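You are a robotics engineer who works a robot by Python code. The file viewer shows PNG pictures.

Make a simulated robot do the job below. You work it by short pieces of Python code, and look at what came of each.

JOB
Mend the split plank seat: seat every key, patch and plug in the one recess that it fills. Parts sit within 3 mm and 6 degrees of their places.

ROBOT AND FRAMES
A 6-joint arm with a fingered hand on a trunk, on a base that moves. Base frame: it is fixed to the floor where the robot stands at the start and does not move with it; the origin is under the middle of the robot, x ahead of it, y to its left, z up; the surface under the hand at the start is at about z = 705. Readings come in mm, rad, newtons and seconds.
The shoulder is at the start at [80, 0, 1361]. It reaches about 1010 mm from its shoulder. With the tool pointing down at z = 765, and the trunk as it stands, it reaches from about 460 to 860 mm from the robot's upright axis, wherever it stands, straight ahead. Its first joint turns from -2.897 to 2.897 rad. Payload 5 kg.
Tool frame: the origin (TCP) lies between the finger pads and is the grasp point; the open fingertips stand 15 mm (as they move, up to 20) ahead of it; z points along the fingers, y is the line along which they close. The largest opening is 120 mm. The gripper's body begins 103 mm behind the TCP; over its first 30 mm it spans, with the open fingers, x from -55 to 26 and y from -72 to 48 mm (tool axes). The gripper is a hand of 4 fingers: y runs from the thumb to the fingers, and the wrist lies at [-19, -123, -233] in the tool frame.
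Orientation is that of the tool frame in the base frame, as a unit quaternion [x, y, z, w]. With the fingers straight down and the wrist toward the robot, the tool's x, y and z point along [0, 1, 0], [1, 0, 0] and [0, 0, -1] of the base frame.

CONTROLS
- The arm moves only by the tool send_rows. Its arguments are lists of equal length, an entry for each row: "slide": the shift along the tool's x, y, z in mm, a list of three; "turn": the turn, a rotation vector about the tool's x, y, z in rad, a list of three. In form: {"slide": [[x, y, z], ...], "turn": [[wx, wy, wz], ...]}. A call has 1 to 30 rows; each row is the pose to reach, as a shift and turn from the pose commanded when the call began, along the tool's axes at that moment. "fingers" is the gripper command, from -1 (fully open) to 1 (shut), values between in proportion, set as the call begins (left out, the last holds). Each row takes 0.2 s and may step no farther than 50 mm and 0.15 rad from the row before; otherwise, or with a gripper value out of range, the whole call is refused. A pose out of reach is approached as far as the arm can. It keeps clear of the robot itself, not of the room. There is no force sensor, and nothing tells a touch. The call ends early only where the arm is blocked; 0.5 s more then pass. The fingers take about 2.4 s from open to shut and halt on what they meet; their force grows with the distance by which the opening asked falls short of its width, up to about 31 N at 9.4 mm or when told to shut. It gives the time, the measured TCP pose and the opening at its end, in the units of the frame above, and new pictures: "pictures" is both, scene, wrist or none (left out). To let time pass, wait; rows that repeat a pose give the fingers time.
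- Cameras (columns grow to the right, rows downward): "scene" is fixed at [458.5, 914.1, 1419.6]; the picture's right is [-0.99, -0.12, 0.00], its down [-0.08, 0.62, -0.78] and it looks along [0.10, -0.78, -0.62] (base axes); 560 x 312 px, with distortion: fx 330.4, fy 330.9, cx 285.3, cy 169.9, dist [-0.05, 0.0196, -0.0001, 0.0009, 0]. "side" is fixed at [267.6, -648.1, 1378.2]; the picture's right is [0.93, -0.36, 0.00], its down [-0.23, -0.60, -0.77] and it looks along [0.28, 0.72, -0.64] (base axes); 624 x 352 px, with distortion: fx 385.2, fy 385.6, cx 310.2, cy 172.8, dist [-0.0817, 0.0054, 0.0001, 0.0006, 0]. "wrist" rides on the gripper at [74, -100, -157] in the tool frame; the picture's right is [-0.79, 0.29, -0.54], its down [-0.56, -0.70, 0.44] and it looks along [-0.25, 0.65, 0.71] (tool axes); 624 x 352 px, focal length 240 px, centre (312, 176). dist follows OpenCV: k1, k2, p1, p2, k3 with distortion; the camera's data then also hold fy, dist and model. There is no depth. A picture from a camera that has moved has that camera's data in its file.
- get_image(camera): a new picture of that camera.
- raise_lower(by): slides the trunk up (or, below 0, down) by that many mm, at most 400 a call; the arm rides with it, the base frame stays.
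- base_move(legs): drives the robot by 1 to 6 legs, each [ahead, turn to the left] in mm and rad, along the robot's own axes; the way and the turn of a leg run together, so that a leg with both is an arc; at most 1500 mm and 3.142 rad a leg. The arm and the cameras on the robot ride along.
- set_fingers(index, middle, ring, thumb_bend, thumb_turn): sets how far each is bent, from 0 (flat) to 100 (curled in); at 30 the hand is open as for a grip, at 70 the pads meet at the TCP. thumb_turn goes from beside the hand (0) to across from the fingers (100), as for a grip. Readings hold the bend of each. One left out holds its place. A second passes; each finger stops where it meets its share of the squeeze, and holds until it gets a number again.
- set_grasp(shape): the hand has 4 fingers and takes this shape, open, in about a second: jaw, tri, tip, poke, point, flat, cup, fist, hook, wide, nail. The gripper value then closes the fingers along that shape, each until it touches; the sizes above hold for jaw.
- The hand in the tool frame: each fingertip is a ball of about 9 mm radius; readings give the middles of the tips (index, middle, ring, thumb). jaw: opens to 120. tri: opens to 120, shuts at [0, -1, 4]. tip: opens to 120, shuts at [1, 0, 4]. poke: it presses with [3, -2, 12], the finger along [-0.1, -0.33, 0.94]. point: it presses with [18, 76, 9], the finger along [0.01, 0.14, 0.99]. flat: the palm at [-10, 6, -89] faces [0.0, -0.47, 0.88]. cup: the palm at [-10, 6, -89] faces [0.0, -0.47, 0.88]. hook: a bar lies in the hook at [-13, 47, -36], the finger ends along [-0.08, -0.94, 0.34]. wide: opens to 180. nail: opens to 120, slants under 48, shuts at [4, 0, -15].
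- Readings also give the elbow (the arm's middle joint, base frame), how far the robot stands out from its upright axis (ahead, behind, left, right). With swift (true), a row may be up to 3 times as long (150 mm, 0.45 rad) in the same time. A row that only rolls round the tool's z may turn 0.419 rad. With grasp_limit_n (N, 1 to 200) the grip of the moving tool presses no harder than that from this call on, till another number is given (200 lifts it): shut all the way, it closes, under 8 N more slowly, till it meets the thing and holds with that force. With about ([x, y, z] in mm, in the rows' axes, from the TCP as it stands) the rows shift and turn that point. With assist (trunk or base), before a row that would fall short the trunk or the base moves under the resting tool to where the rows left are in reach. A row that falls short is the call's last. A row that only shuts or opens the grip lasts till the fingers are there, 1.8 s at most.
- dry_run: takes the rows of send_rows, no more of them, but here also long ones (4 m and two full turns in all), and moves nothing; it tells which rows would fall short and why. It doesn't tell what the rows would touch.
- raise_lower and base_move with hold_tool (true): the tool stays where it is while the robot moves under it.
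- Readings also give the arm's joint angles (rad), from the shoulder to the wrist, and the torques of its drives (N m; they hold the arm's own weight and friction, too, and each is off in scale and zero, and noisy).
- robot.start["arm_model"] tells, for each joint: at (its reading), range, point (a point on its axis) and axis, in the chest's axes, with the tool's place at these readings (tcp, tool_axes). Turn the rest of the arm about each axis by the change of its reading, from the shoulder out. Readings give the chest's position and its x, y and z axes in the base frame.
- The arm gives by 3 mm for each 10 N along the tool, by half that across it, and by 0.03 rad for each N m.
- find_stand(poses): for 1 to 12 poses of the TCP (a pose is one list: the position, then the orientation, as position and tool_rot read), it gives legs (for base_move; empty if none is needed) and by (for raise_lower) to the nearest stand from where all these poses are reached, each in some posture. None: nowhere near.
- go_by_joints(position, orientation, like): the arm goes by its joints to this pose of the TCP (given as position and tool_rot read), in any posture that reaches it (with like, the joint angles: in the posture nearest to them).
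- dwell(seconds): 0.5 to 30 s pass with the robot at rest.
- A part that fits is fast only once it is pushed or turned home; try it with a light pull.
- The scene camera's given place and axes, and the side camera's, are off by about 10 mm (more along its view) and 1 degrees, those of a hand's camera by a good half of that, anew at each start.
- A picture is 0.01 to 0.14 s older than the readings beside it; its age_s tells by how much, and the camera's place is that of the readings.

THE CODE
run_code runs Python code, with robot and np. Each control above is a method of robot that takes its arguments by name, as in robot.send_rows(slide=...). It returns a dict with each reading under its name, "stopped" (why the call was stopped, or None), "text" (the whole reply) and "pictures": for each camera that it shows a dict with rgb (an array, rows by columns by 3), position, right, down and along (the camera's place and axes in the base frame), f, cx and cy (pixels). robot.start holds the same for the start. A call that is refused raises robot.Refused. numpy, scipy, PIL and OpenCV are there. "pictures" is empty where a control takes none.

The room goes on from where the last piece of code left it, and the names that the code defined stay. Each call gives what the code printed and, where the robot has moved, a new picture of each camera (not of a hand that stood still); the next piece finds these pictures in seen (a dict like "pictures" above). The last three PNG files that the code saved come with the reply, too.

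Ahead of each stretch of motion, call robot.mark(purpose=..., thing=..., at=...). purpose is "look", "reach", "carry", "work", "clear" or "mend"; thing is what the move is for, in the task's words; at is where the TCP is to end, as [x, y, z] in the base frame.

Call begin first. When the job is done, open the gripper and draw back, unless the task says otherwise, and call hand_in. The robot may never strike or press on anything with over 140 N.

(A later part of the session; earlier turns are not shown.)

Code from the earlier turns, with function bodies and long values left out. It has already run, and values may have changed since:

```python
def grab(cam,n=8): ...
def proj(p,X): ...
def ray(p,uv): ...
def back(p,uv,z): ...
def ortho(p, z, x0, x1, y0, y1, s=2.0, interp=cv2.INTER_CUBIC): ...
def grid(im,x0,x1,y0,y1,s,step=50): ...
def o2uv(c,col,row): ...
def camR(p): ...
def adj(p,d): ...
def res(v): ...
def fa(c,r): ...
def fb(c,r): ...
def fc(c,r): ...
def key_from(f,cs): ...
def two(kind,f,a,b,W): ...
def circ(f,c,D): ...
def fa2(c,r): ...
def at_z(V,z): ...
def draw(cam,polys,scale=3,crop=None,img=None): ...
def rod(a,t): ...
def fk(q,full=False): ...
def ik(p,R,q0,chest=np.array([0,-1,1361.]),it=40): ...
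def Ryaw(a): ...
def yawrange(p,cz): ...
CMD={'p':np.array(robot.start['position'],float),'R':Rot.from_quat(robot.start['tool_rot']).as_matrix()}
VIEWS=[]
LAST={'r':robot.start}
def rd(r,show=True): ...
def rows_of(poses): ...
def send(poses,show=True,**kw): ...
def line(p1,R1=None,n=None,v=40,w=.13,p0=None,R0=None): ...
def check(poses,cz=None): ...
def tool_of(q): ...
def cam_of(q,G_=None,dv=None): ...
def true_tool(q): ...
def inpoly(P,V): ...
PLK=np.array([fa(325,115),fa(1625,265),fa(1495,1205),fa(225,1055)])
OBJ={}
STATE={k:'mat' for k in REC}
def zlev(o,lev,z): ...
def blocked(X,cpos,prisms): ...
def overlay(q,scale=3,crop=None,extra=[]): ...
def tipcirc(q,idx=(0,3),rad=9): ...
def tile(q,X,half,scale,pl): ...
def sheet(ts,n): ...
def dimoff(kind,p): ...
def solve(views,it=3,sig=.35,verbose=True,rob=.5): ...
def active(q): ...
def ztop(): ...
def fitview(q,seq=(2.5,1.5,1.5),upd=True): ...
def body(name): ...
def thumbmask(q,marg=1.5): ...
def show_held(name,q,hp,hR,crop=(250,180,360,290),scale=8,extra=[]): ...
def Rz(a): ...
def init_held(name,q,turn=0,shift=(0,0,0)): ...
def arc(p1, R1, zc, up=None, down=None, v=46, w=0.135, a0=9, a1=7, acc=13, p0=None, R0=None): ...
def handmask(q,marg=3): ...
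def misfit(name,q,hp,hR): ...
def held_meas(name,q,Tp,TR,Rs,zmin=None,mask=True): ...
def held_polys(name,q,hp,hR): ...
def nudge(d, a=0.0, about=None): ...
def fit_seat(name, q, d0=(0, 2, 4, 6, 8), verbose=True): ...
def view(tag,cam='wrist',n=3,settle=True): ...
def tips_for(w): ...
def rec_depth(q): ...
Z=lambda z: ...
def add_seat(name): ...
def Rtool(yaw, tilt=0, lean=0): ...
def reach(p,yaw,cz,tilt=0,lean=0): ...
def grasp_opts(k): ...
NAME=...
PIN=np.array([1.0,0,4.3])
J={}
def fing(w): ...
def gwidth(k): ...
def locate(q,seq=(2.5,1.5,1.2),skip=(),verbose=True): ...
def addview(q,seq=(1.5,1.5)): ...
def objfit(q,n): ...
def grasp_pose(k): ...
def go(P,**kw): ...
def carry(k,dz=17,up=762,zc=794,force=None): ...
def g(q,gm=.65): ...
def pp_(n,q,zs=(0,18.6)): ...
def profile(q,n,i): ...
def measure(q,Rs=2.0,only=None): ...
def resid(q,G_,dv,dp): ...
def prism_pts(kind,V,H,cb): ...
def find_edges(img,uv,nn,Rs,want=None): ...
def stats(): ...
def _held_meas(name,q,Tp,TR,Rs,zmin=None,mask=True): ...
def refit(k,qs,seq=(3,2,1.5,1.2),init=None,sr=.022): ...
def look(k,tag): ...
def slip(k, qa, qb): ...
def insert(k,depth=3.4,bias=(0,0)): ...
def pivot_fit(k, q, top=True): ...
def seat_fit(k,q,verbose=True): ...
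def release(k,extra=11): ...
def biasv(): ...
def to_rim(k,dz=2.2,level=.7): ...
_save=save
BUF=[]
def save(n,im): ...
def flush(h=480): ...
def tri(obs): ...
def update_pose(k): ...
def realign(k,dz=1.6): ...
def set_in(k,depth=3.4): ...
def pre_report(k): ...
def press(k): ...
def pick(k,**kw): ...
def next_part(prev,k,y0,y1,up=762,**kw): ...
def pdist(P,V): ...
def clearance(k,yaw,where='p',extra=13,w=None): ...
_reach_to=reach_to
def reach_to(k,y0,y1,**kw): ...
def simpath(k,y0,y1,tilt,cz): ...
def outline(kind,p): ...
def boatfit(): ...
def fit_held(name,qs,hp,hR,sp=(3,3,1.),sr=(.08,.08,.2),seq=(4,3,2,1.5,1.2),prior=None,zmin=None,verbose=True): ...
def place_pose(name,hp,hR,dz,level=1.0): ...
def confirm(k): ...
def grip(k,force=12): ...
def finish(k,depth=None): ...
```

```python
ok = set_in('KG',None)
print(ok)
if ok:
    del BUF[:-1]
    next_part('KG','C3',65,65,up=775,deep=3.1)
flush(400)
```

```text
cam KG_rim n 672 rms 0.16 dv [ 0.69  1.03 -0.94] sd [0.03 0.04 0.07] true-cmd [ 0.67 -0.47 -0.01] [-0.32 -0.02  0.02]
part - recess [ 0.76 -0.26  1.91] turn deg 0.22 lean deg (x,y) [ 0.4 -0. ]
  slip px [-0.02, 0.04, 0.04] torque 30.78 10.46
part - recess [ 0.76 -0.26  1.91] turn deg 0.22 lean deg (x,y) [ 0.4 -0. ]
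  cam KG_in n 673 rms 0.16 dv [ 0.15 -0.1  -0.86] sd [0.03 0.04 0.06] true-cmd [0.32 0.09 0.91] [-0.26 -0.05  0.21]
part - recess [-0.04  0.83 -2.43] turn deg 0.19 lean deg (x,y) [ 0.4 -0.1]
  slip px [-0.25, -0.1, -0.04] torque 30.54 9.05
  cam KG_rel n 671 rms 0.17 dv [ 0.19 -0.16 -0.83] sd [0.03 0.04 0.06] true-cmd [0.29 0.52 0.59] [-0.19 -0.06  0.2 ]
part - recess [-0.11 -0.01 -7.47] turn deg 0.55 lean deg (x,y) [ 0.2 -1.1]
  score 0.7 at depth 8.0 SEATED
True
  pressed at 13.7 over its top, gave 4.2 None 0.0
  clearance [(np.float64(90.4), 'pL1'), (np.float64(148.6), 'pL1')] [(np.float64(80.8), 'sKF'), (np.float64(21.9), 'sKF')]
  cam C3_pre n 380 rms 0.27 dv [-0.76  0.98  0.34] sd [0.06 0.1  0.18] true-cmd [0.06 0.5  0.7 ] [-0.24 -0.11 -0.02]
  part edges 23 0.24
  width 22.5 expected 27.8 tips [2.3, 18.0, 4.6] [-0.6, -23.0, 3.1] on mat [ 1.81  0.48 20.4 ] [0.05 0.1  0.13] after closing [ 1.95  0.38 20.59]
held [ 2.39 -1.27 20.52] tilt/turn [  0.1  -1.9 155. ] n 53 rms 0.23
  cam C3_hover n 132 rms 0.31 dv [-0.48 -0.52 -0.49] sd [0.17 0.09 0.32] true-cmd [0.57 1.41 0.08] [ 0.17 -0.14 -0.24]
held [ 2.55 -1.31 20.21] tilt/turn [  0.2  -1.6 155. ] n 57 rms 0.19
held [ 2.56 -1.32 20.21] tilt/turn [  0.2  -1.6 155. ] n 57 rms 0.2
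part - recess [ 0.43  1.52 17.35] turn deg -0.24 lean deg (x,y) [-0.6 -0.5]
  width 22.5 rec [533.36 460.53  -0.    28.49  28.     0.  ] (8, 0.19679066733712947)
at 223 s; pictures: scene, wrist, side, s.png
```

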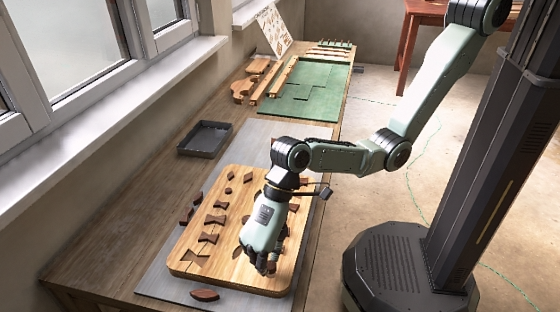

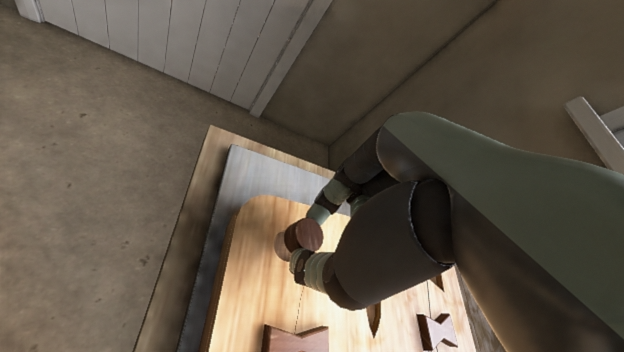

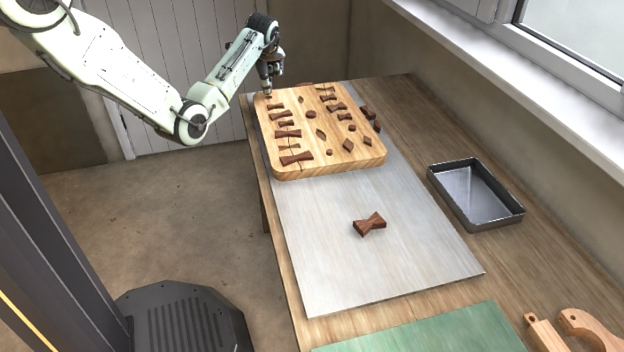

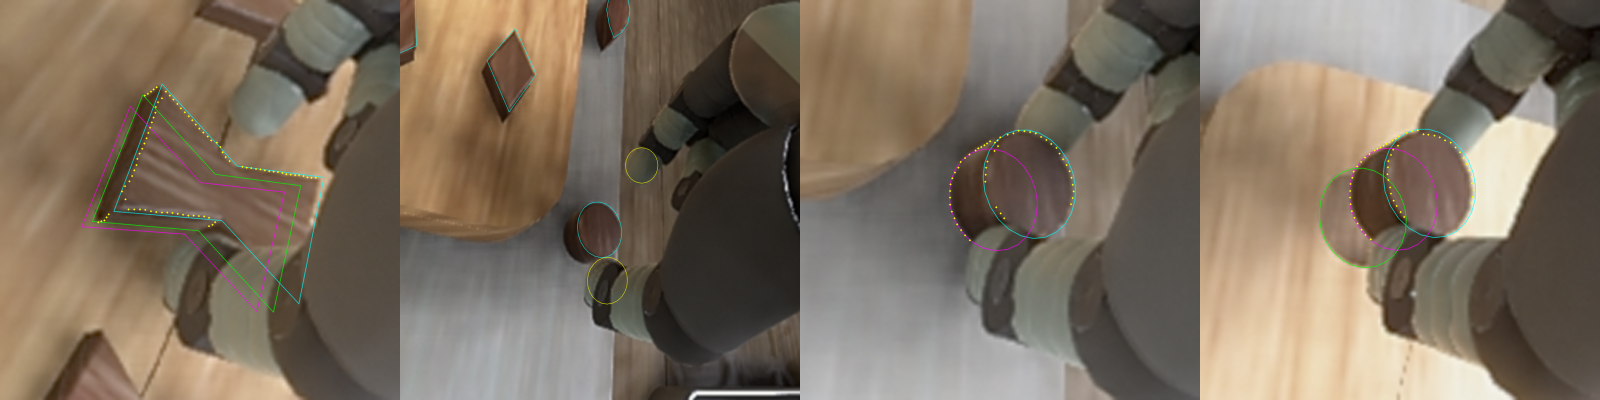

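```python
ok = set_in('C3',None)
print(ok)
flush(400)
import inspect
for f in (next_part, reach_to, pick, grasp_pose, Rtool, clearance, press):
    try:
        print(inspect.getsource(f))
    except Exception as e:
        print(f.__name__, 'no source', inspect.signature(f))
print(list(VIEWS.keys()))
```

```text
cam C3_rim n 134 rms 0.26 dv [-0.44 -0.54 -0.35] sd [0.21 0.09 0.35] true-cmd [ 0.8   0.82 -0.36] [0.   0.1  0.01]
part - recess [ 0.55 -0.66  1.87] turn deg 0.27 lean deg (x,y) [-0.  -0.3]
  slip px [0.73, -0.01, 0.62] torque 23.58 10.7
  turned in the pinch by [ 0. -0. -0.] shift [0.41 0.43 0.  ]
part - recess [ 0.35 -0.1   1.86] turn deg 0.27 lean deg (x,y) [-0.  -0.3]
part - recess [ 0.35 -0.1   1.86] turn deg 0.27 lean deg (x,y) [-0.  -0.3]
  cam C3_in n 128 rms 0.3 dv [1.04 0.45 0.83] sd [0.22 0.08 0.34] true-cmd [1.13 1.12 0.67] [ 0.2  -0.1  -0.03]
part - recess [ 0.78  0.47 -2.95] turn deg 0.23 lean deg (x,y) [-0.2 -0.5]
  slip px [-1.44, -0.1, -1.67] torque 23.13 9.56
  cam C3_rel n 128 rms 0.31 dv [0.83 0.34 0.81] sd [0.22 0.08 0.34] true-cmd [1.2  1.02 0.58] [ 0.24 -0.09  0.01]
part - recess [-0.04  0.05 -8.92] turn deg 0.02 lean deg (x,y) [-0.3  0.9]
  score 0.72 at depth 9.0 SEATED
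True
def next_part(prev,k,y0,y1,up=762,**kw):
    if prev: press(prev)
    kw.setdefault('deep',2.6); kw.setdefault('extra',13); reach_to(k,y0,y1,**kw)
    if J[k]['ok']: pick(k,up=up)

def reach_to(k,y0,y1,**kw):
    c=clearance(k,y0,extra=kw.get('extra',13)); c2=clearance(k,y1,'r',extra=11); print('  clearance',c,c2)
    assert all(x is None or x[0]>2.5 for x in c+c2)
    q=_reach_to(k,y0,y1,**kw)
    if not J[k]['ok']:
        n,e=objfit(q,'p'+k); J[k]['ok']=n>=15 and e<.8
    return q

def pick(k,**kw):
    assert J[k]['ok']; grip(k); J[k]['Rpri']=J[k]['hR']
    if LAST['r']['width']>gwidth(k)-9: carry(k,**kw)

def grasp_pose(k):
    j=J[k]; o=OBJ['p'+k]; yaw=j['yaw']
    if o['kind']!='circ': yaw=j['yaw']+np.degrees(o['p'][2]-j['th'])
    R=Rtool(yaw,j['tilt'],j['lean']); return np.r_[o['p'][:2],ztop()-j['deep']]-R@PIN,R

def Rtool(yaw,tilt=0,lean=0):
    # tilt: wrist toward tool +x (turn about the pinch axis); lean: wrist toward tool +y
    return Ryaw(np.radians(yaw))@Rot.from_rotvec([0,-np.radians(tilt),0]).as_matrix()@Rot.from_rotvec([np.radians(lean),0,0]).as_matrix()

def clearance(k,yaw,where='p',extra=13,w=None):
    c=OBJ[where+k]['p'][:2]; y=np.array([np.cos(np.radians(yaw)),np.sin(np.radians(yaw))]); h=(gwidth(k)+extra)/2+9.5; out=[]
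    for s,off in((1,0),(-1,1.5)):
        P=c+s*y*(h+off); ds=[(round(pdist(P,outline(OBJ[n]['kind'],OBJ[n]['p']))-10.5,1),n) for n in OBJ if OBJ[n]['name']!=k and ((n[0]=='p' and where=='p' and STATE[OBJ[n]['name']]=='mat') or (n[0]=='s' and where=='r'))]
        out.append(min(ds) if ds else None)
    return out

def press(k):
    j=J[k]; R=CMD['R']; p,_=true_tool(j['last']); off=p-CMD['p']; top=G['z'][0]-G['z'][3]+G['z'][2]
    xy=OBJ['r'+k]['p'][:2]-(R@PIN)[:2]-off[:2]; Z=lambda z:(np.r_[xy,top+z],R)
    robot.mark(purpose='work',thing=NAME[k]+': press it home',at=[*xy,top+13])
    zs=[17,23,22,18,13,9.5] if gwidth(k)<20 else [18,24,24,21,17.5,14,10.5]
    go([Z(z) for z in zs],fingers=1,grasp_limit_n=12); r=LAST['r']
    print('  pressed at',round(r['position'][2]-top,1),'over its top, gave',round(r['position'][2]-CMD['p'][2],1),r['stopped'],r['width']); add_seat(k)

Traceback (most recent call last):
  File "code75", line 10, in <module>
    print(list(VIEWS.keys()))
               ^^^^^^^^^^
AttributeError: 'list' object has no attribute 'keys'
at 227 s; pictures: scene, wrist, side, s.png
```

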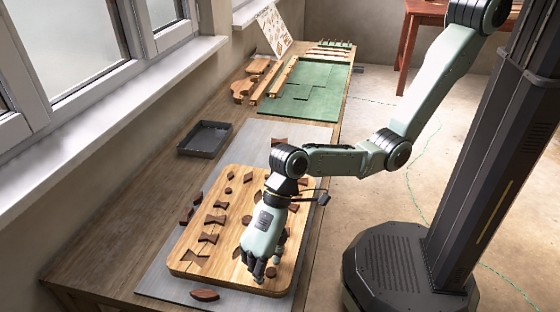

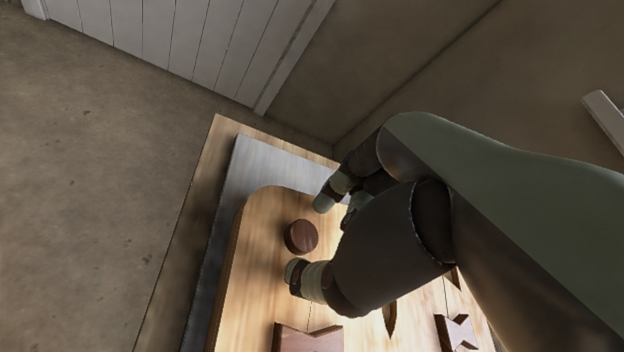

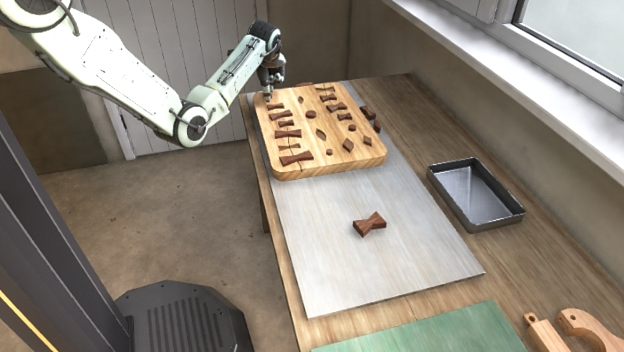

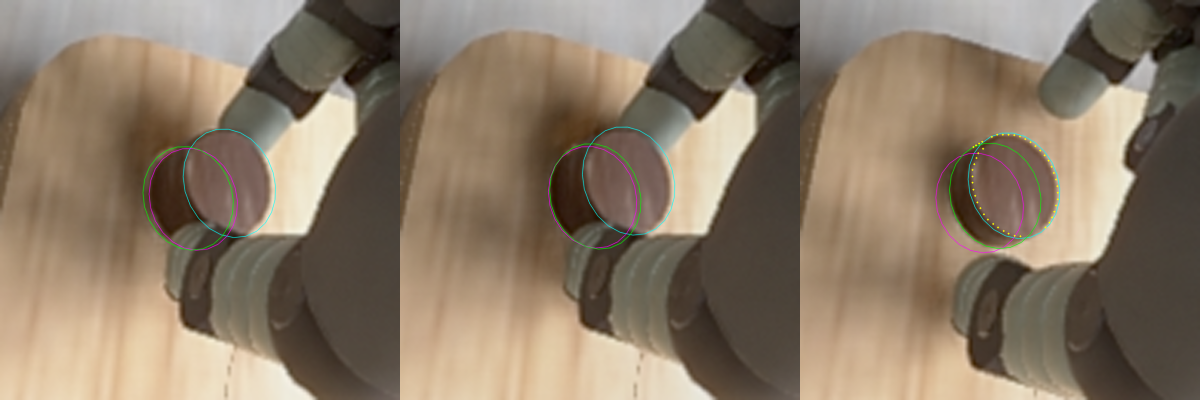

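```python
print(len(VIEWS), [v.get('tag') for v in VIEWS])
print(VIEWS[0].keys())
print('PIN',PIN)
for k in ('KJ','L1','KD','L2'):
    print(k, NAME[k], OBJ['p'+k]['kind'], np.round(OBJ['p'+k]['p'],2), np.round(OBJ['r'+k]['p'],2), gwidth(k))
print(STATE)
```

```text
114 ['start', 'start', 'start', 'in1', 'in1', 'in1', 'in2', 'in2', 'in2', 'in3', 'in3', 'in3', 'KF_open', 'KF_shut', 'KF_way', 'KF_hover', 'KF_hover', 'KF_hover', 'KF_rim', 'KF_in', 'KF_in2', 'KF_rel', 'KF_rel', 'KF_press', 'KF_pull', 'KF_pull', 'KF_pull', 'KI_pre', 'KI_shut', 'KI_hover', 'KI_rim', 'KI_in', 'KI_in2', 'KI_rel', 'KE_pre', 'KE_shut', 'KE_hover', 'KE_rim', 'KE_in', 'KE_rel', 'KB_pre', 'KB_shut', 'KB_hover', 'KB_rim', 'KB_rim', 'KB_in', 'KB_rel', 'C4_pre', 'C4_shut', 'C4_hover', 'C4_rim', 'C4_in', 'C4_rel', 'D2_pre', 'D2_shut', 'D2_hover', 'D2_rim', 'D2_in', 'D2_rel', 'D1_pre', 'D1_shut', 'D1_hover', 'D1_rim', 'D1_in', 'D1_rel', 'C1_pre', 'C1_pre', 'C1_shut', 'C1_hover', 'C1_rim', 'C1_in', 'C1_rel', 'C2_pre', 'C2_shut', 'C2_hover', 'C2_rim', 'C2_in', 'C2_rel', 'KH_pre', 'KH_open', 'KH_shut', 'KH_hover', 'KH_rim', 'KH_in', 'KH_rel', 'KC_pre', 'KC_open', 'KC_shut', 'KC_hover', 'KC_rim', 'KC_in', 'KC_in2', 'KC_rel', 'KA_pre', 'KA_open', 'KA_shut', 'KA_hover', 'KA_rim', 'KA_in', 'KA_rel', 'KG_pre', 'KG_open', 'KG_shut', 'KG_hover', 'KG_rim', 'KG_in', 'KG_rel', 'C3_pre', 'C3_open', 'C3_shut', 'C3_hover', 'C3_rim', 'C3_in', 'C3_rel']
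dict_keys(['position', 'right', 'down', 'along', 'f', 'cx', 'cy', 'fy', 'dist', 'model', 'age_s', 'rgb', 'read', 'tag', 'cam', 'log', 'state', 'M', 'dv'])
PIN [1.  0.  4.3]
KJ middling slim key key [811.67 285.93  -1.52  59.93  25.63  10.98] [512.09 174.2   -0.15  60.59  26.87  12.07] 11.977345385154564
L1 small boat patch lens [803.25 206.46  -1.78  55.6   19.24   0.  ] [627.83 407.72  -1.82  56.92  20.28   0.  ] 19.24196792745202
KD broadest key key [ 595.52 -140.68    0.13   63.91   41.81   18.22] [729.06 441.59  -0.22  64.56  42.93  19.01] 19.21799291834368
L2 large boat patch lens [681.89 525.94  -3.12  72.04  24.32   0.  ] [614.26 197.84  -1.58  73.27  24.96   0.  ] 24.317688735052432
{'KD': 'mat', 'KH': 'seat', 'KG': 'seat', 'KB': 'seat', 'KF': 'seat', 'KC': 'seat', 'KA': 'seat', 'KE': 'seat', 'KJ': 'mat', 'KI': 'seat', 'D1': 'seat', 'D2': 'seat', 'L1': 'mat', 'L2': 'mat', 'C1': 'seat', 'C2': 'seat', 'C3': 'hand', 'C4': 'seat'}
at 227 s; pictures: none, as the robot has not moved
```

```python
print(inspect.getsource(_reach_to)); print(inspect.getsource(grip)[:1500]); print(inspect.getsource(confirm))
import cv2
def vis(q,P):
    c=cam_of(q); uv=proj(c,np.array(P,float)); 
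    z=(np.array(P,float)-c['position'])@c['along']
    return uv,z
for i,q in enumerate(VIEWS):
    if q['cam']!='wrist': continue
    uv,z=vis(q,[[783,285,748],[774,205,748],[680,487,748]])
    fl=[(z[n]>0 and 10<uv[n,0]<614 and 10<uv[n,1]<342) for n in range(3)]
    if any(fl) and ('pre' in q['tag'] or 'hover' in q['tag'] or 'in1' in q['tag'] or q['tag'] in('in2','in3')): print(i,q['tag'],np.round(cam_of(q)['position']),[(tuple(np.round(uv[n]).astype(int).tolist()),int(z[n])) if fl[n] else None for n in range(3)])
```

```text
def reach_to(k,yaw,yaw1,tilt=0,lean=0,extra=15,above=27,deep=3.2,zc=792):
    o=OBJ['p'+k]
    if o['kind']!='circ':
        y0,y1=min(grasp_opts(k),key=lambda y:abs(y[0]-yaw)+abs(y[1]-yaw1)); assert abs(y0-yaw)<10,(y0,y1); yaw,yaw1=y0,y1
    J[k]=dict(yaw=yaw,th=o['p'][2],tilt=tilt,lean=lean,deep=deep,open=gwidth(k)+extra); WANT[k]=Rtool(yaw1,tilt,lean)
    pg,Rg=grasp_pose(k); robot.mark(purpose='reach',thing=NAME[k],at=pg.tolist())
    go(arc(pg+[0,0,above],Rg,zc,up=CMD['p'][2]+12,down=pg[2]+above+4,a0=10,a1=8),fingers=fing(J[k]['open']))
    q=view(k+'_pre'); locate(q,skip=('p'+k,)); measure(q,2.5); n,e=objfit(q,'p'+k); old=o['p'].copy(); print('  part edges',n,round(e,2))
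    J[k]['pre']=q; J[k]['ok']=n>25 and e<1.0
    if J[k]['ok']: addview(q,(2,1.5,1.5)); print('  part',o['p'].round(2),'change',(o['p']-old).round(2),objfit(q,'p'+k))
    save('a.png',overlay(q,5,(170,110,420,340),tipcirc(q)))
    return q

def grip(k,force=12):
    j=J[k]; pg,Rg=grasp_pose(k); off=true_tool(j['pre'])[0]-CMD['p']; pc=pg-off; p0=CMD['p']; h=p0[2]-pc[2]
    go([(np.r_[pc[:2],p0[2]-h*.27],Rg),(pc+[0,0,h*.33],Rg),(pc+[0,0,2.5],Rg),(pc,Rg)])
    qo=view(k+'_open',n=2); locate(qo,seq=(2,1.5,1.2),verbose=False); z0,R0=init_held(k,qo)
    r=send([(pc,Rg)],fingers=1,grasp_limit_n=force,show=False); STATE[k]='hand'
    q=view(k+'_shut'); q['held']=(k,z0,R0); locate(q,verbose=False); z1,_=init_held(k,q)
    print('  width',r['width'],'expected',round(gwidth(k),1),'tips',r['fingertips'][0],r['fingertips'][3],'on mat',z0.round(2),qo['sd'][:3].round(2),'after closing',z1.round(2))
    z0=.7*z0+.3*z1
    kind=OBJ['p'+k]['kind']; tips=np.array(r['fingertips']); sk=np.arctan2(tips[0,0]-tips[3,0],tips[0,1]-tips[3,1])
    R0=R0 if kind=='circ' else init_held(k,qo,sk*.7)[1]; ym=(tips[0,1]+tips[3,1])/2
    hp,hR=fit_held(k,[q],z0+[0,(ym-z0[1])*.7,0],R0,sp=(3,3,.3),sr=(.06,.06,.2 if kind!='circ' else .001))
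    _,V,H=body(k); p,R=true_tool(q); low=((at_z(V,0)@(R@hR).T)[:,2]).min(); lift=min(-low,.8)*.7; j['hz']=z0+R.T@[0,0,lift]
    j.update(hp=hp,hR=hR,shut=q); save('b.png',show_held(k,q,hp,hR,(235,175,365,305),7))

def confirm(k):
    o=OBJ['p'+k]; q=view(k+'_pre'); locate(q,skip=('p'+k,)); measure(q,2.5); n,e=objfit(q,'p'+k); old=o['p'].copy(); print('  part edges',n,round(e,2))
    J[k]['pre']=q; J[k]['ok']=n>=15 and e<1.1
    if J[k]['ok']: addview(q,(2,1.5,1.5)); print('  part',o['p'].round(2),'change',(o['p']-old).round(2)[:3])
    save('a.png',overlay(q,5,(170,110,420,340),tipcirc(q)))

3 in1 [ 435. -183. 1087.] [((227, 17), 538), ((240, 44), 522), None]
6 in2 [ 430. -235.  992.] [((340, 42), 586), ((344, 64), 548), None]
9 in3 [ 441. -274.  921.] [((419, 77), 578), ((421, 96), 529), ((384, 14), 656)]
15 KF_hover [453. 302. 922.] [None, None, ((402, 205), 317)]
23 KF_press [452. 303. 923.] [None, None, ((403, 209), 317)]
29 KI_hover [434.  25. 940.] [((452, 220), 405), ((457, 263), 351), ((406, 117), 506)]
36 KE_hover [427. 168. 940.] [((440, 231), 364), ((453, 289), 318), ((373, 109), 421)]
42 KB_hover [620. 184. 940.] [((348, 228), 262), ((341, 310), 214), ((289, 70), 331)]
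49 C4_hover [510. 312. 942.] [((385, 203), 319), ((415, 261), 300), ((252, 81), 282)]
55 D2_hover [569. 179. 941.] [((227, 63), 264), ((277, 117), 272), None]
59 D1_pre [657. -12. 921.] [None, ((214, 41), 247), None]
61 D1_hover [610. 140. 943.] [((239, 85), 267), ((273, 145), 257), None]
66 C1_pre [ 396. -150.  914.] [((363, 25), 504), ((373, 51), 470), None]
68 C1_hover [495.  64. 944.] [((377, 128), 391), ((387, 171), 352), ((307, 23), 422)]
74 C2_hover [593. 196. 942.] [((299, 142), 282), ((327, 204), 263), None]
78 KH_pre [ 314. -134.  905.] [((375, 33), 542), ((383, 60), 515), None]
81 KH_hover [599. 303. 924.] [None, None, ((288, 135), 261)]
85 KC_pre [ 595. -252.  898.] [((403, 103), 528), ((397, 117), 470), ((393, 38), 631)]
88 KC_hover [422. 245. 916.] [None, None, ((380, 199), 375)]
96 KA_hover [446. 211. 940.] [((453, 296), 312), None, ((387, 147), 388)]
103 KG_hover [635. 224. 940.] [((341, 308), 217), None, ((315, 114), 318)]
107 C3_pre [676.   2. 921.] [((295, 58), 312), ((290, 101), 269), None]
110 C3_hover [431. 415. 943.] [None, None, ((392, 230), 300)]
at 227 s; pictures: none, as the robot has not moved
```

```python
from PIL import Image
def orth(q,z,x0,x1,y0,y1,s=3,marks=()):
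    im=np.clip(ortho(cam_of(q),z,x0,x1,y0,y1,s),0,255).astype(np.uint8).copy()
    for x in range(int(np.ceil(x0/20)*20),int(x1),20):
        r=int((x1-x)*s); cv2.line(im,(0,r),(8,r),(255,255,0),1); cv2.putText(im,str(x),(10,r+4),0,.35,(255,255,0),1)
    for y in range(int(np.ceil(y0/20)*20),int(y1),20):
        c=int((y1-y)*s); cv2.line(im,(c,0),(c,8),(255,255,0),1); cv2.putText(im,str(y),(c-10,20),0,.35,(255,255,0),1)
    for P,col in marks:
        pts=np.c_[(y1-P[:,1])*s,(x1-P[:,0])*s]
        cv2.polylines(im,[np.round(pts*16).astype(np.int32)],True,col,1,cv2.LINE_AA,4)
    return im
mk=[(outline(OBJ['p'+k]['kind'],OBJ['p'+k]['p']),(0,255,255)) for k in('KJ','L1')]
ims=[orth(VIEWS[i],747.8,740,850,140,340,3,mk) for i in (55,61,74,107)]
_save('o.png',np.vstack([np.hstack(ims[:2]),np.hstack(ims[2:])]))
print(PLK)
```

```text
[[801.667 471.667]
 [751.667  38.333]
 [438.333  81.667]
 [488.333 505.   ]]
at 227 s; pictures: o.png
```

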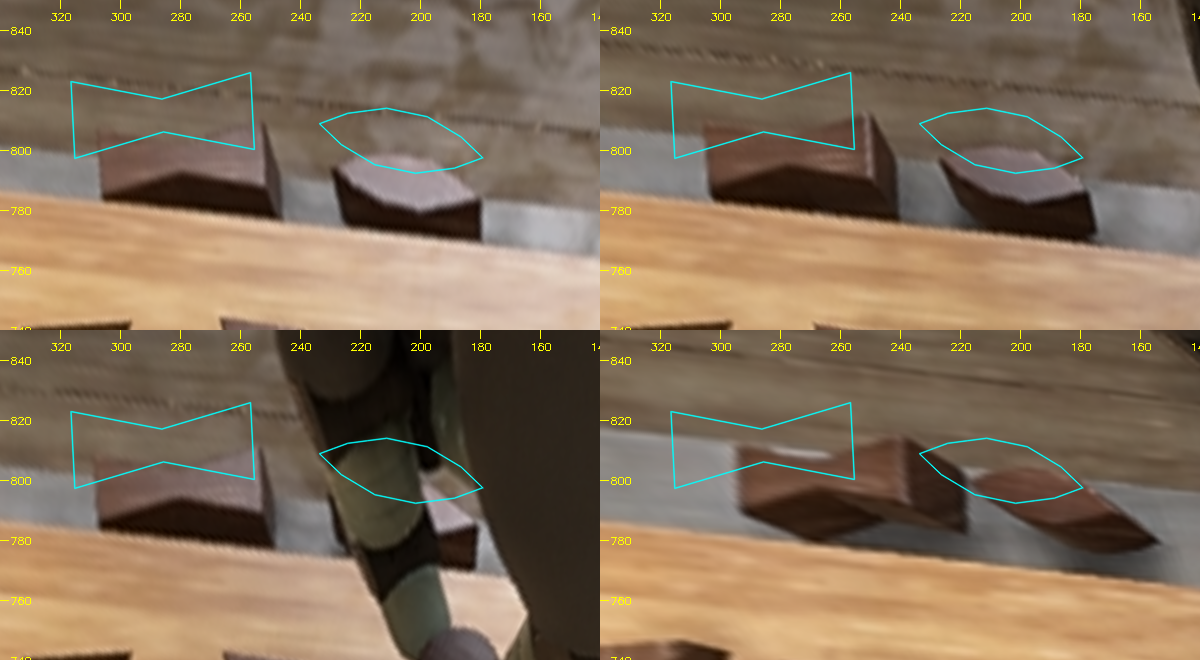

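```python
qs=view('hand',cam='scene',n=4); qd=view('hand',cam='side',n=4); qw=VIEWS[113]
def crop(q,box,s):
    x0,y0,x1,y1=box; im=np.clip(q['rgb'][y0:y1,x0:x1],0,255).astype(np.float32)
    im=cv2.resize(im,None,fx=s,fy=s,interpolation=cv2.INTER_CUBIC); return np.clip((np.clip(im,0,255)/255)**.75*255,0,255).astype(np.uint8).copy()
p,R=true_tool(qw); print(p,R.round(2),LAST['r']['fingertips'],LAST['r'].keys())
def drawgrid(im,q,box,s,pts,col):
    uv=proj(cam_of(q),p+np.array(pts,float)@R.T)
    for u,v in uv: cv2.circle(im,(int((u-box[0]+.5)*s),int((v-box[1]+.5)*s)),2,col,-1)
tips=np.array(LAST['r']['fingertips'])
out=[]
for q,box,s in((qs,(225,205,300,290),7),(qd,(240,35,305,120),7),(qw,(270,160,470,330),3.5)):
    im=crop(q,box,s); drawgrid(im,q,box,s,tips,(255,0,0)); drawgrid(im,q,box,s,[tips[3]+[0,0,-z] for z in (10,20,30,40,50,60)],(0,255,255)); drawgrid(im,q,box,s,[tips[0]+[0,0,-z] for z in (10,20,30,40,50,60)],(0,255,0)); out.append(im)
_save('o.png',np.hstack(out))
```

```text
[537.525 460.769 765.056] [[-0.91  0.42 -0.01]
 [ 0.42  0.91 -0.01]
 [ 0.01 -0.02 -1.  ]] [[-0.8, 32.6, 4.1], [-11.2, -5.1, -56.3], [-33.4, -8.7, -65.9], [1.4, -29.5, 4.0]] dict_keys(['stopped', 'text', 'clock', 'position', 'tool_rot', 'width', 'shape', 'bend', 'fingertips', 'joint angles', 'joint torques', 'elbow', "joints allow a turn about the tool's z of", 'trunk travel left (down, up)', 'robot x, y, heading', 'stands out', 'chest position', 'chest axes', 'pictures'])
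at 227 s; pictures: o.png
```

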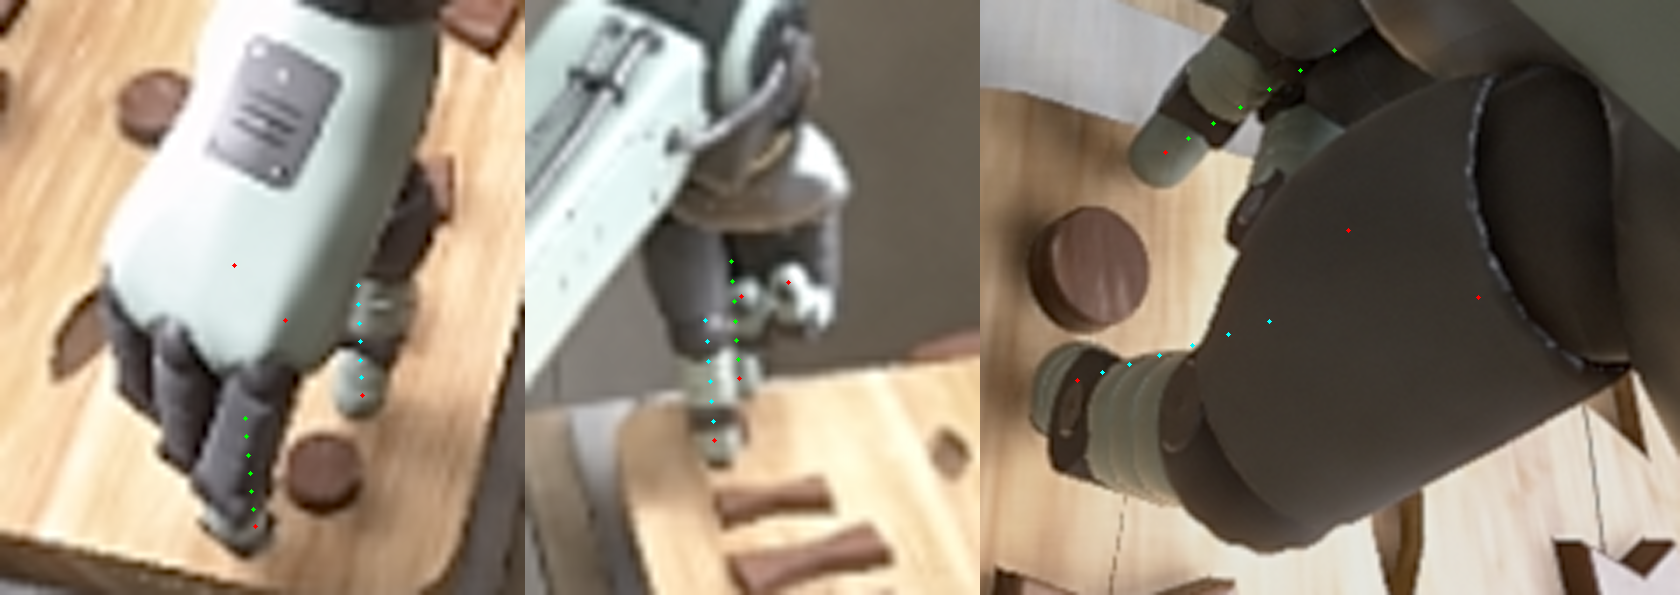

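```python
def toolgrid(q,box,s,xpl=0):
    im=crop(q,box,s); p,R=true_tool(q); c=cam_of(q); tips=np.array(q['log']['fingertips'])
    def P2(pts): 
        uv=proj(c,p+np.array(pts,float)@R.T); return np.c_[(uv[:,0]-box[0]+.5)*s,(uv[:,1]-box[1]+.5)*s]
    for y in range(-60,1,10):
        uv=P2([[xpl,y,z] for z in (10,-60)]); cv2.line(im,tuple(uv[0].astype(int)),tuple(uv[1].astype(int)),(0,255,255),1,cv2.LINE_AA); cv2.putText(im,str(y),tuple((uv[0]-[22,0]).astype(int)),0,.35,(0,255,255),1)
    for z in range(-60,11,10):
        uv=P2([[xpl,y,z] for y in (0,-60)]); cv2.line(im,tuple(uv[0].astype(int)),tuple(uv[1].astype(int)),(255,255,0),1,cv2.LINE_AA); cv2.putText(im,str(z),tuple((uv[0]-[5,4]).astype(int)),0,.35,(255,255,0),1)
    uv=P2(tips[[0,3]]); 
    for u in uv: cv2.circle(im,tuple(u.astype(int)),3,(255,0,0),-1)
    return im
for i in (27,28,34,35,108): print(i,VIEWS[i]['tag'],VIEWS[i]['log']['width'],VIEWS[i]['log']['fingertips'],VIEWS[i]['log'].get('bend'))
_save('o.png',np.hstack([toolgrid(VIEWS[i],(270,200,390,330),5,10) for i in (27,28,108)]))
```

```text
27 KI_pre 31.7 [[1.3, 24.1, 5.0], [-11.9, -3.9, -54.2], [-33.4, -7.7, -64.7], [-0.4, -26.0, 3.1]] [59.0, 93.0, 95.0, 59.0, 100.0]
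28 KI_shut 12.8 [[1.8, 12.9, 4.7], [-10.8, -5.5, -61.9], [-32.5, -7.7, -72.7], [0.2, -16.2, 2.5]] [67.0, 96.0, 98.0, 65.0, 100.0]
34 KE_pre 31.5 [[0.8, 24.1, 4.7], [-10.2, -3.6, -55.6], [-32.7, -8.0, -66.0], [-0.1, -25.3, 3.2]] [59.0, 93.0, 95.0, 59.0, 100.0]
35 KE_shut 12.4 [[2.1, 12.4, 4.4], [-10.7, -5.1, -57.6], [-33.1, -8.2, -68.3], [-0.1, -15.9, 2.8]] [67.0, 94.0, 97.0, 65.0, 100.0]
108 C3_open 41.6 [[0.2, 30.5, 4.7], [-12.8, -3.8, -55.4], [-33.0, -8.5, -66.1], [-0.2, -30.7, 3.0]] [55.0, 93.0, 95.0, 57.0, 100.0]
at 227 s; pictures: o.png
```

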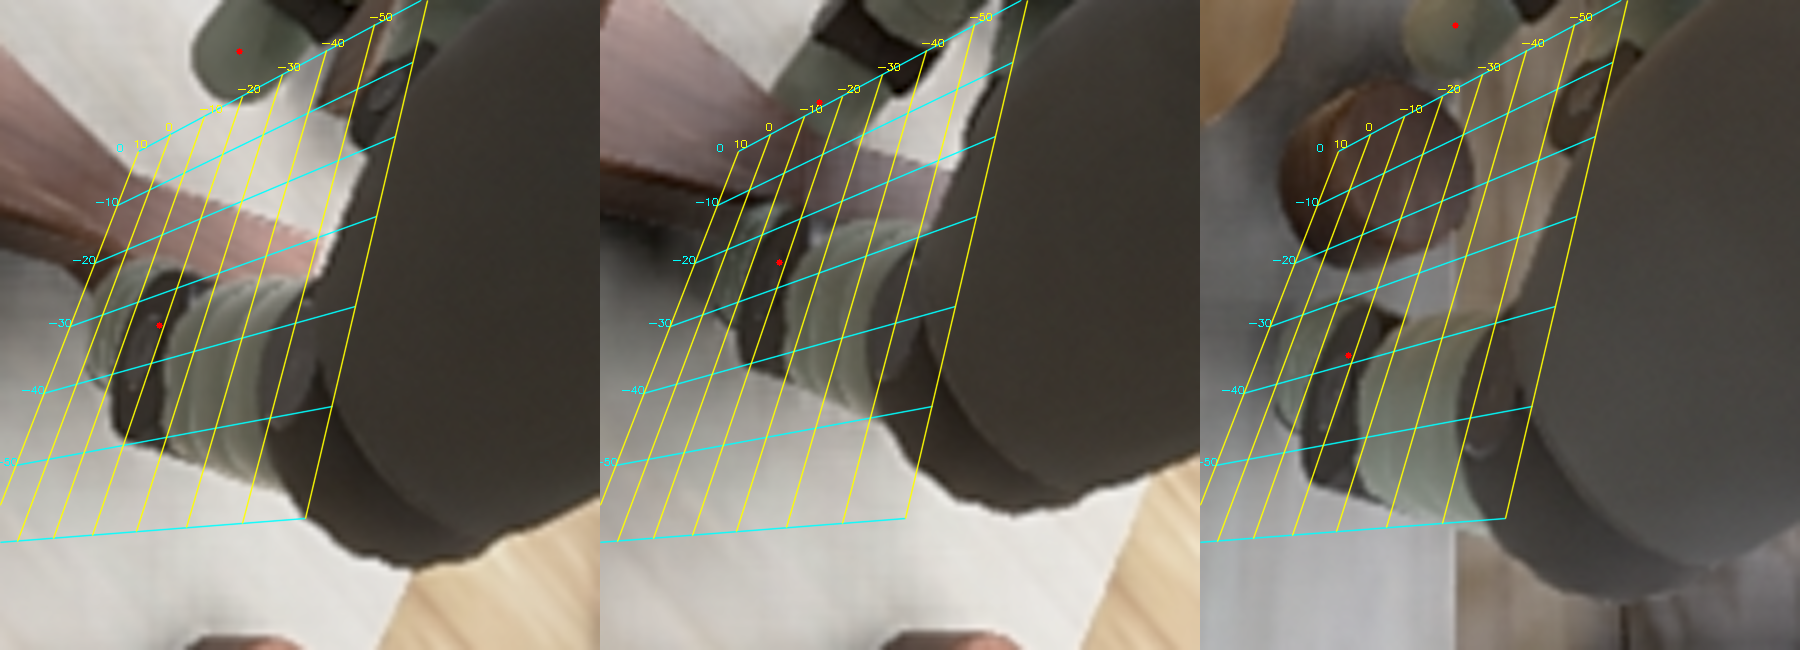

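```python
mk=[(outline(OBJ['p'+k]['kind'],OBJ['p'+k]['p']),(0,255,255)) for k in('KJ','L1','L2')]
ims=[orth(VIEWS[i],716.5,760,880,130,330,3,mk) for i in (55,61,107,109)]
a=np.vstack([np.hstack(ims[:2]),np.hstack(ims[2:])])
_save('o.png',a)
ims=[orth(VIEWS[i],747.8,610,750,450,580,3,mk) for i in (81,103,110)]+[orth(VIEWS[i],716.5,610,750,450,580,3,mk) for i in (81,103,0)]
print([VIEWS[i]['cam'] for i in range(3)])
_save('o2.png',np.vstack([np.hstack(ims[:3]),np.hstack(ims[3:])]))
```

```text
['scene', 'side', 'wrist']
at 227 s; pictures: o.png, o2.png
```

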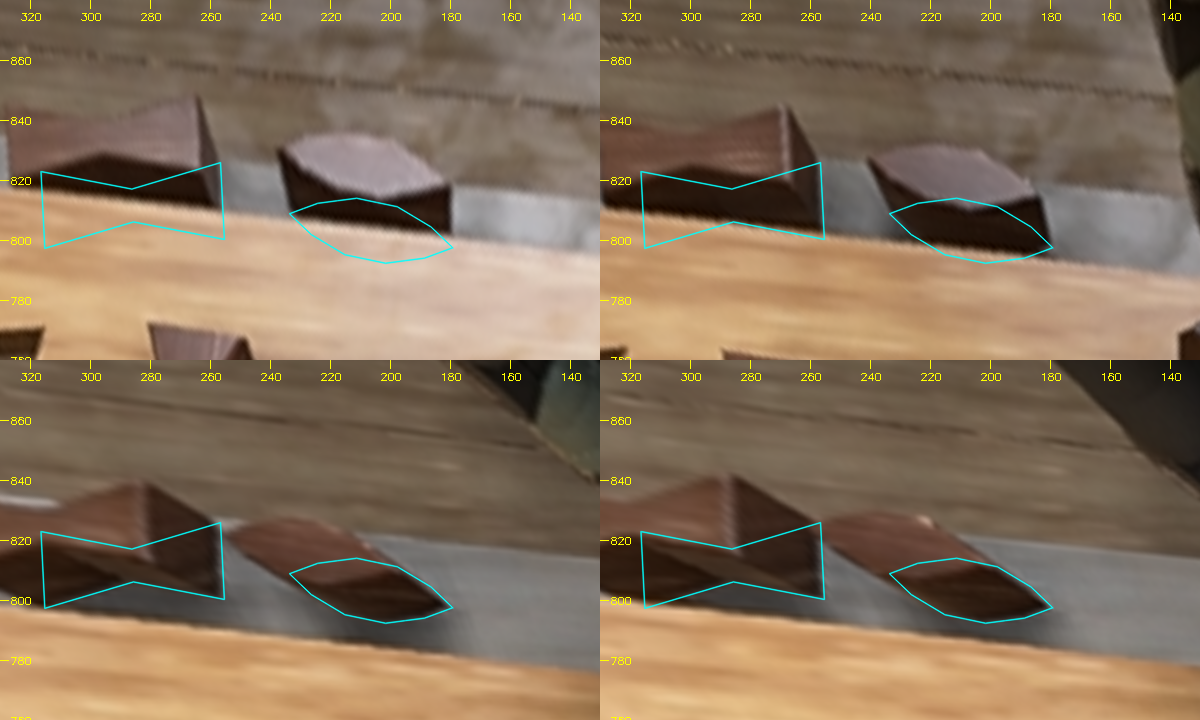

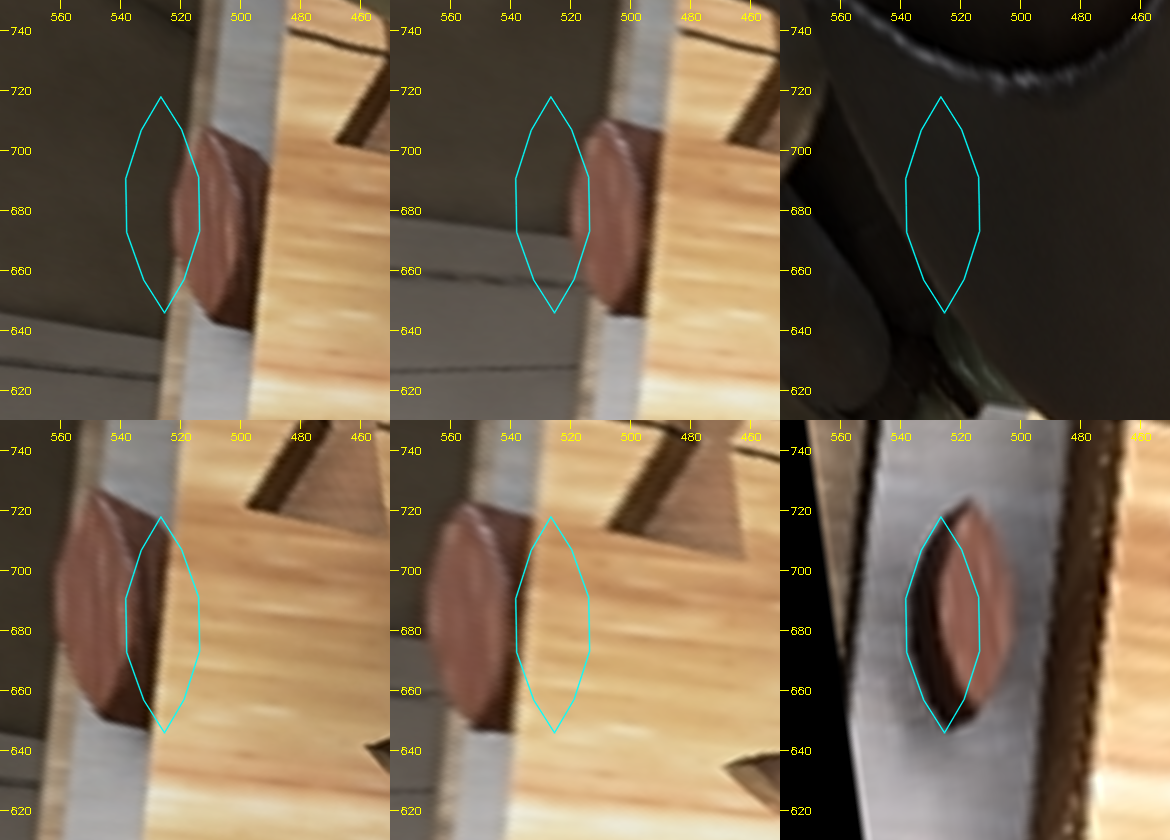

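```python
LONG={'KJ','L1','L2'}
_gw0=gwidth; _go0=grasp_opts
def gwidth(k):
    return OBJ['p'+k]['p'][3] if k in LONG else _gw0(k)
def grasp_opts(k,lim=150):
    if k not in LONG: return _go0(k)
    th=np.degrees(OBJ['p'+k]['p'][2]); tr=np.degrees(OBJ['r'+k]['p'][2])
    return [(a,b) for a in th+180*np.arange(-3,3) for b in tr+180*np.arange(-3,3) if abs(a)<lim and abs(b)<lim]
cz=LAST['r']['chest position'][2]; print(cz)
for k in ('KJ','L1','L2','KD'):
    for y0,y1 in grasp_opts(k):
        print(k,round(y0),round(y1),[(t,simpath(k,y0,y1,t,cz)) for t in(-16,-8,0,8,16,24)])
        print('     ',clearance(k,y0,extra=7),clearance(k,y1,'r',extra=11))
```

```text
1261.7
KJ -87 -8 [(-16, (-1, 0)), (-8, (-1, 0)), (0, (-1, 0)), (8, (-1, 0)), (16, (-1, 0)), (24, (-1, 0))]
      [(np.float64(0.0), 'pL1'), (np.float64(86.2), 'pL1')] [(np.float64(23.7), 'sKE'), (np.float64(37.1), 'sKE')]
KJ 93 -8 [(-16, (-1, 0)), (-8, (-1, 0)), (0, (-1, 0)), (8, (-1, 0)), (16, (-1, 0)), (24, (np.float64(0.2), 19))]
      [(np.float64(84.7), 'pL1'), (np.float64(-1.2), 'pL1')] [(np.float64(23.7), 'sKE'), (np.float64(37.1), 'sKE')]
L1 -102 -104 [(-16, (-1, 0)), (-8, (-1, 0)), (0, (-1, 0)), (8, (-1, 0)), (16, (-1, 0)), (24, (-1, 0))]
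      [(np.float64(78.5), 'pKJ'), (np.float64(-2.4), 'pKJ')] [(np.float64(37.2), 'sC4'), (np.float64(64.5), 'sKH')]
L1 -102 76 [(-16, (-1, 0)), (-8, (-1, 0)), (0, (-1, 0)), (8, (-1, 0)), (16, (-1, 0)), (24, (-1, 0))]
      [(np.float64(78.5), 'pKJ'), (np.float64(-2.4), 'pKJ')] [(np.float64(63.7), 'sKH'), (np.float64(35.8), 'sC4')]
L1 78 -104 [(-16, (-1, 0)), (-8, (-1, 0)), (0, (-1, 0)), (8, (-1, 28)), (16, (-1, 28)), (24, (-1, 28))]
      [(np.float64(-1.0), 'pKJ'), (np.float64(80.0), 'pKJ')] [(np.float64(37.2), 'sC4'), (np.float64(64.5), 'sKH')]
L1 78 76 [(-16, (-1, 0)), (-8, (-1, 0)), (0, (-1, 0)), (8, (np.float64(0.03), 12)), (16, (np.float64(0.5), 12)), (24, (np.float64(0.69), 12))]
      [(np.float64(-1.0), 'pKJ'), (np.float64(80.0), 'pKJ')] [(np.float64(63.7), 'sKH'), (np.float64(35.8), 'sC4')]
L2 1 -90 [(-16, (np.float64(-0.01), 17)), (-8, (np.float64(-0.08), 17)), (0, (-1, 0)), (8, (-1, 0)), (16, (-1, 0)), (24, (-1, 0))]
      [(np.float64(211.2), 'pKJ'), (np.float64(257.1), 'pKJ')] [(np.float64(22.5), 'sC1'), (np.float64(25.3), 'sC4')]
L2 1 90 [(-16, (np.float64(0.12), 17)), (-8, (np.float64(0.16), 17)), (0, (-1, 0)), (8, (-1, 0)), (16, (-1, 0)), (24, (-1, 0))]
      [(np.float64(211.2), 'pKJ'), (np.float64(257.1), 'pKJ')] [(np.float64(26.8), 'sC4'), (np.float64(21.0), 'sC1')]
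KD -83 -103 [(-16, (-1, 19)), (-8, (-1, 19)), (0, (-1, 19)), (8, (-1, 19)), (16, (-1, 19)), (24, (-1, 19))]
      [(np.float64(385.6), 'pL1'), (np.float64(349.6), 'pL1')] [(np.float64(17.3), 'sKH'), (np.float64(63.7), 'sKH')]
KD -83 77 [(-16, (-1, 26)), (-8, (-1, 26)), (0, (-1, 26)), (8, (np.float64(0.1), 26)), (16, (np.float64(0.04), 26)), (24, (np.float64(-0.0), 26))]
      [(np.float64(385.6), 'pL1'), (np.float64(349.6), 'pL1')] [(np.float64(62.2), 'sKH'), (np.float64(16.0), 'sKH')]
KD 97 -103 [(-16, (-1, 0)), (-8, (-1, 0)), (0, (-1, 0)), (8, (-1, 26)), (16, (-1, 26)), (24, (-1, 26))]
      [(np.float64(350.7), 'pL1'), (np.float64(386.8), 'pL1')] [(np.float64(17.3), 'sKH'), (np.float64(63.7), 'sKH')]
KD 97 77 [(-16, (-1, 0)), (-8, (-1, 0)), (0, (-1, 0)), (8, (np.float64(-0.08), 19)), (16, (np.float64(-0.02), 19)), (24, (np.float64(0.05), 19))]
      [(np.float64(350.7), 'pL1'), (np.float64(386.8), 'pL1')] [(np.float64(62.2), 'sKH'), (np.float64(16.0), 'sKH')]
at 227 s; pictures: none, as the robot has not moved
```

```python
print({k:J[k]['tilt'] for k in J})
print([(t,simpath('KJ',93,-8.4,t,cz)) for t in(20,21,22,23,24,26)])
def grasp_pose(k):
    j=J[k]; o=OBJ['p'+k]; yaw=j['yaw']
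    if o['kind']!='circ': yaw=j['yaw']+np.degrees(o['p'][2]-j['th'])
    R=Rtool(yaw+j.get('dyaw',0),j['tilt'],j['lean']); return np.r_[o['p'][:2],ztop()-j['deep']]-R@j.get('pin',PIN)+j.get('off',OFF.get(k,np.zeros(3))),R
OFF={'KJ':np.array([2.0,1.5,0])}
press('C3')
q=_reach_to('KJ',93,-8,tilt=24,extra=8,deep=2.6,above=25)
print(LAST['r']['width'],LAST['r']['fingertips'],LAST['r']['stopped'],J['KJ']['ok'])
flush(600)
```

```text
{'KI': 0, 'KE': 0, 'KB': 0, 'C4': 0, 'D2': 0, 'D1': 0, 'C1': 0, 'C2': 0, 'KH': 10, 'KC': 14, 'KA': 0, 'KG': 0, 'C3': 0}
[(20, (-1, 0)), (21, (-1, 0)), (22, (-1, 0)), (23, (np.float64(0.12), 19)), (24, (np.float64(0.2), 19)), (26, (np.float64(0.19), 19))]
  pressed at 13.8 over its top, gave 3.3 None 0.0
  cam KJ_pre n 424 rms 0.27 dv [ 0.06  0.02 -0.32] sd [0.03 0.05 0.08] true-cmd [ 0.03 -0.68  0.43] [-0.07 -0.17 -0.16]
  part edges 88 0.73
  part [811.7  286.08  -1.51  59.86  25.54  10.94] change [ 0.03  0.15  0.01 -0.08 -0.09 -0.04] (86, 0.35869432599414325)
69.2 [[-0.1, 44.7, 4.9], [-11.2, -5.1, -56.3], [-33.4, -8.7, -65.9], [-0.4, -46.7, 4.2]] None True
at 232 s; pictures: scene, wrist, side, s.png
```

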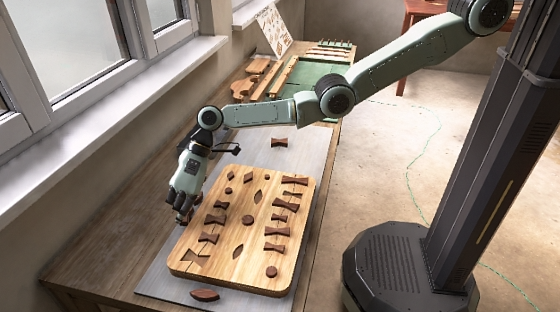

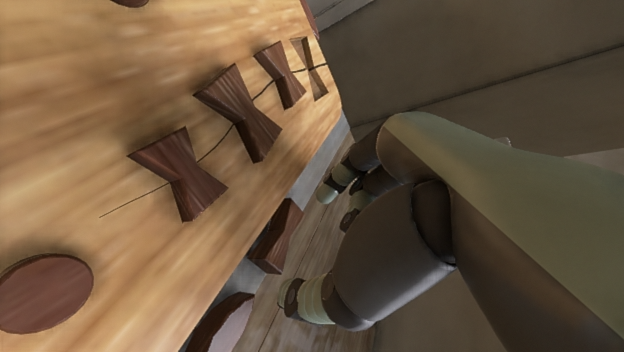

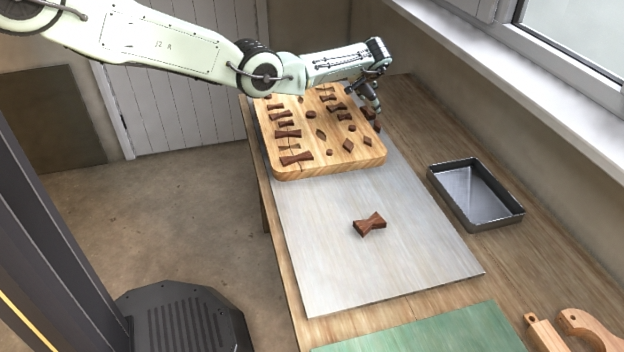

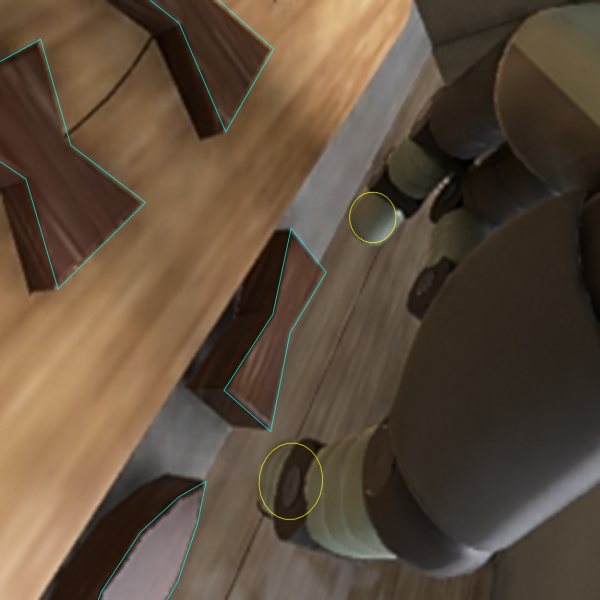

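```python
k='KJ'; j=J[k]; j['deep']=2.3
pg,Rg=grasp_pose(k); ey=Rg[:,1]; ex=np.array([ey[1],-ey[0],0]); print(ey,ex,OBJ['pL1']['p'].round(2))
j['pin']=np.array([0.3,0,4.4]); j['off']=ey*4.8+ex*2.8
pg,Rg=grasp_pose(k); print(pg,check([(pg+[0,0,10],Rg),(pg,Rg)]))
tb=pg+Rg@np.array([-.4,-46.2,4.2]); ax=Rg@np.array([0,-.34,-.94]); V=outline('lens',OBJ['pL1']['p']); 
d=np.c_[V,np.full(len(V),ztop())]-tb; print('thumb',tb.round(1),'to boat',np.linalg.norm(d-np.outer(np.maximum(d@ax,0),ax),axis=1).min())
grip(k); J[k]['Rpri']=J[k]['hR']; print(LAST['r']['stopped'])
flush(600)
```

```text
[-0.058  0.998  0.   ] [0.998 0.058 0.   ] [803.26 206.37  -1.78  55.59  19.02   0.  ]
[812.701 290.946 737.585] (np.float64(0.388), np.float64(0.12), array([-0.24,  0.96,  0.  ,  0.42,  0.7 , -0.98, -1.81]))
thumb [817.4 244.9 733.9] to boat 11.33018052765689
  width 54.5 expected 59.9 tips [0.1, 36.2, 3.9] [0.1, -37.9, 4.3] on mat [ 9.53 -5.19 18.3 ] [0.04 0.05 0.06] after closing [ 9.64 -5.16 18.5 ]
held [ 8.53 -0.47 19.04] tilt/turn [  0.6   0.2 -90.2] n 125 rms 0.32
None
at 234 s; pictures: scene, wrist, side, s.png
```

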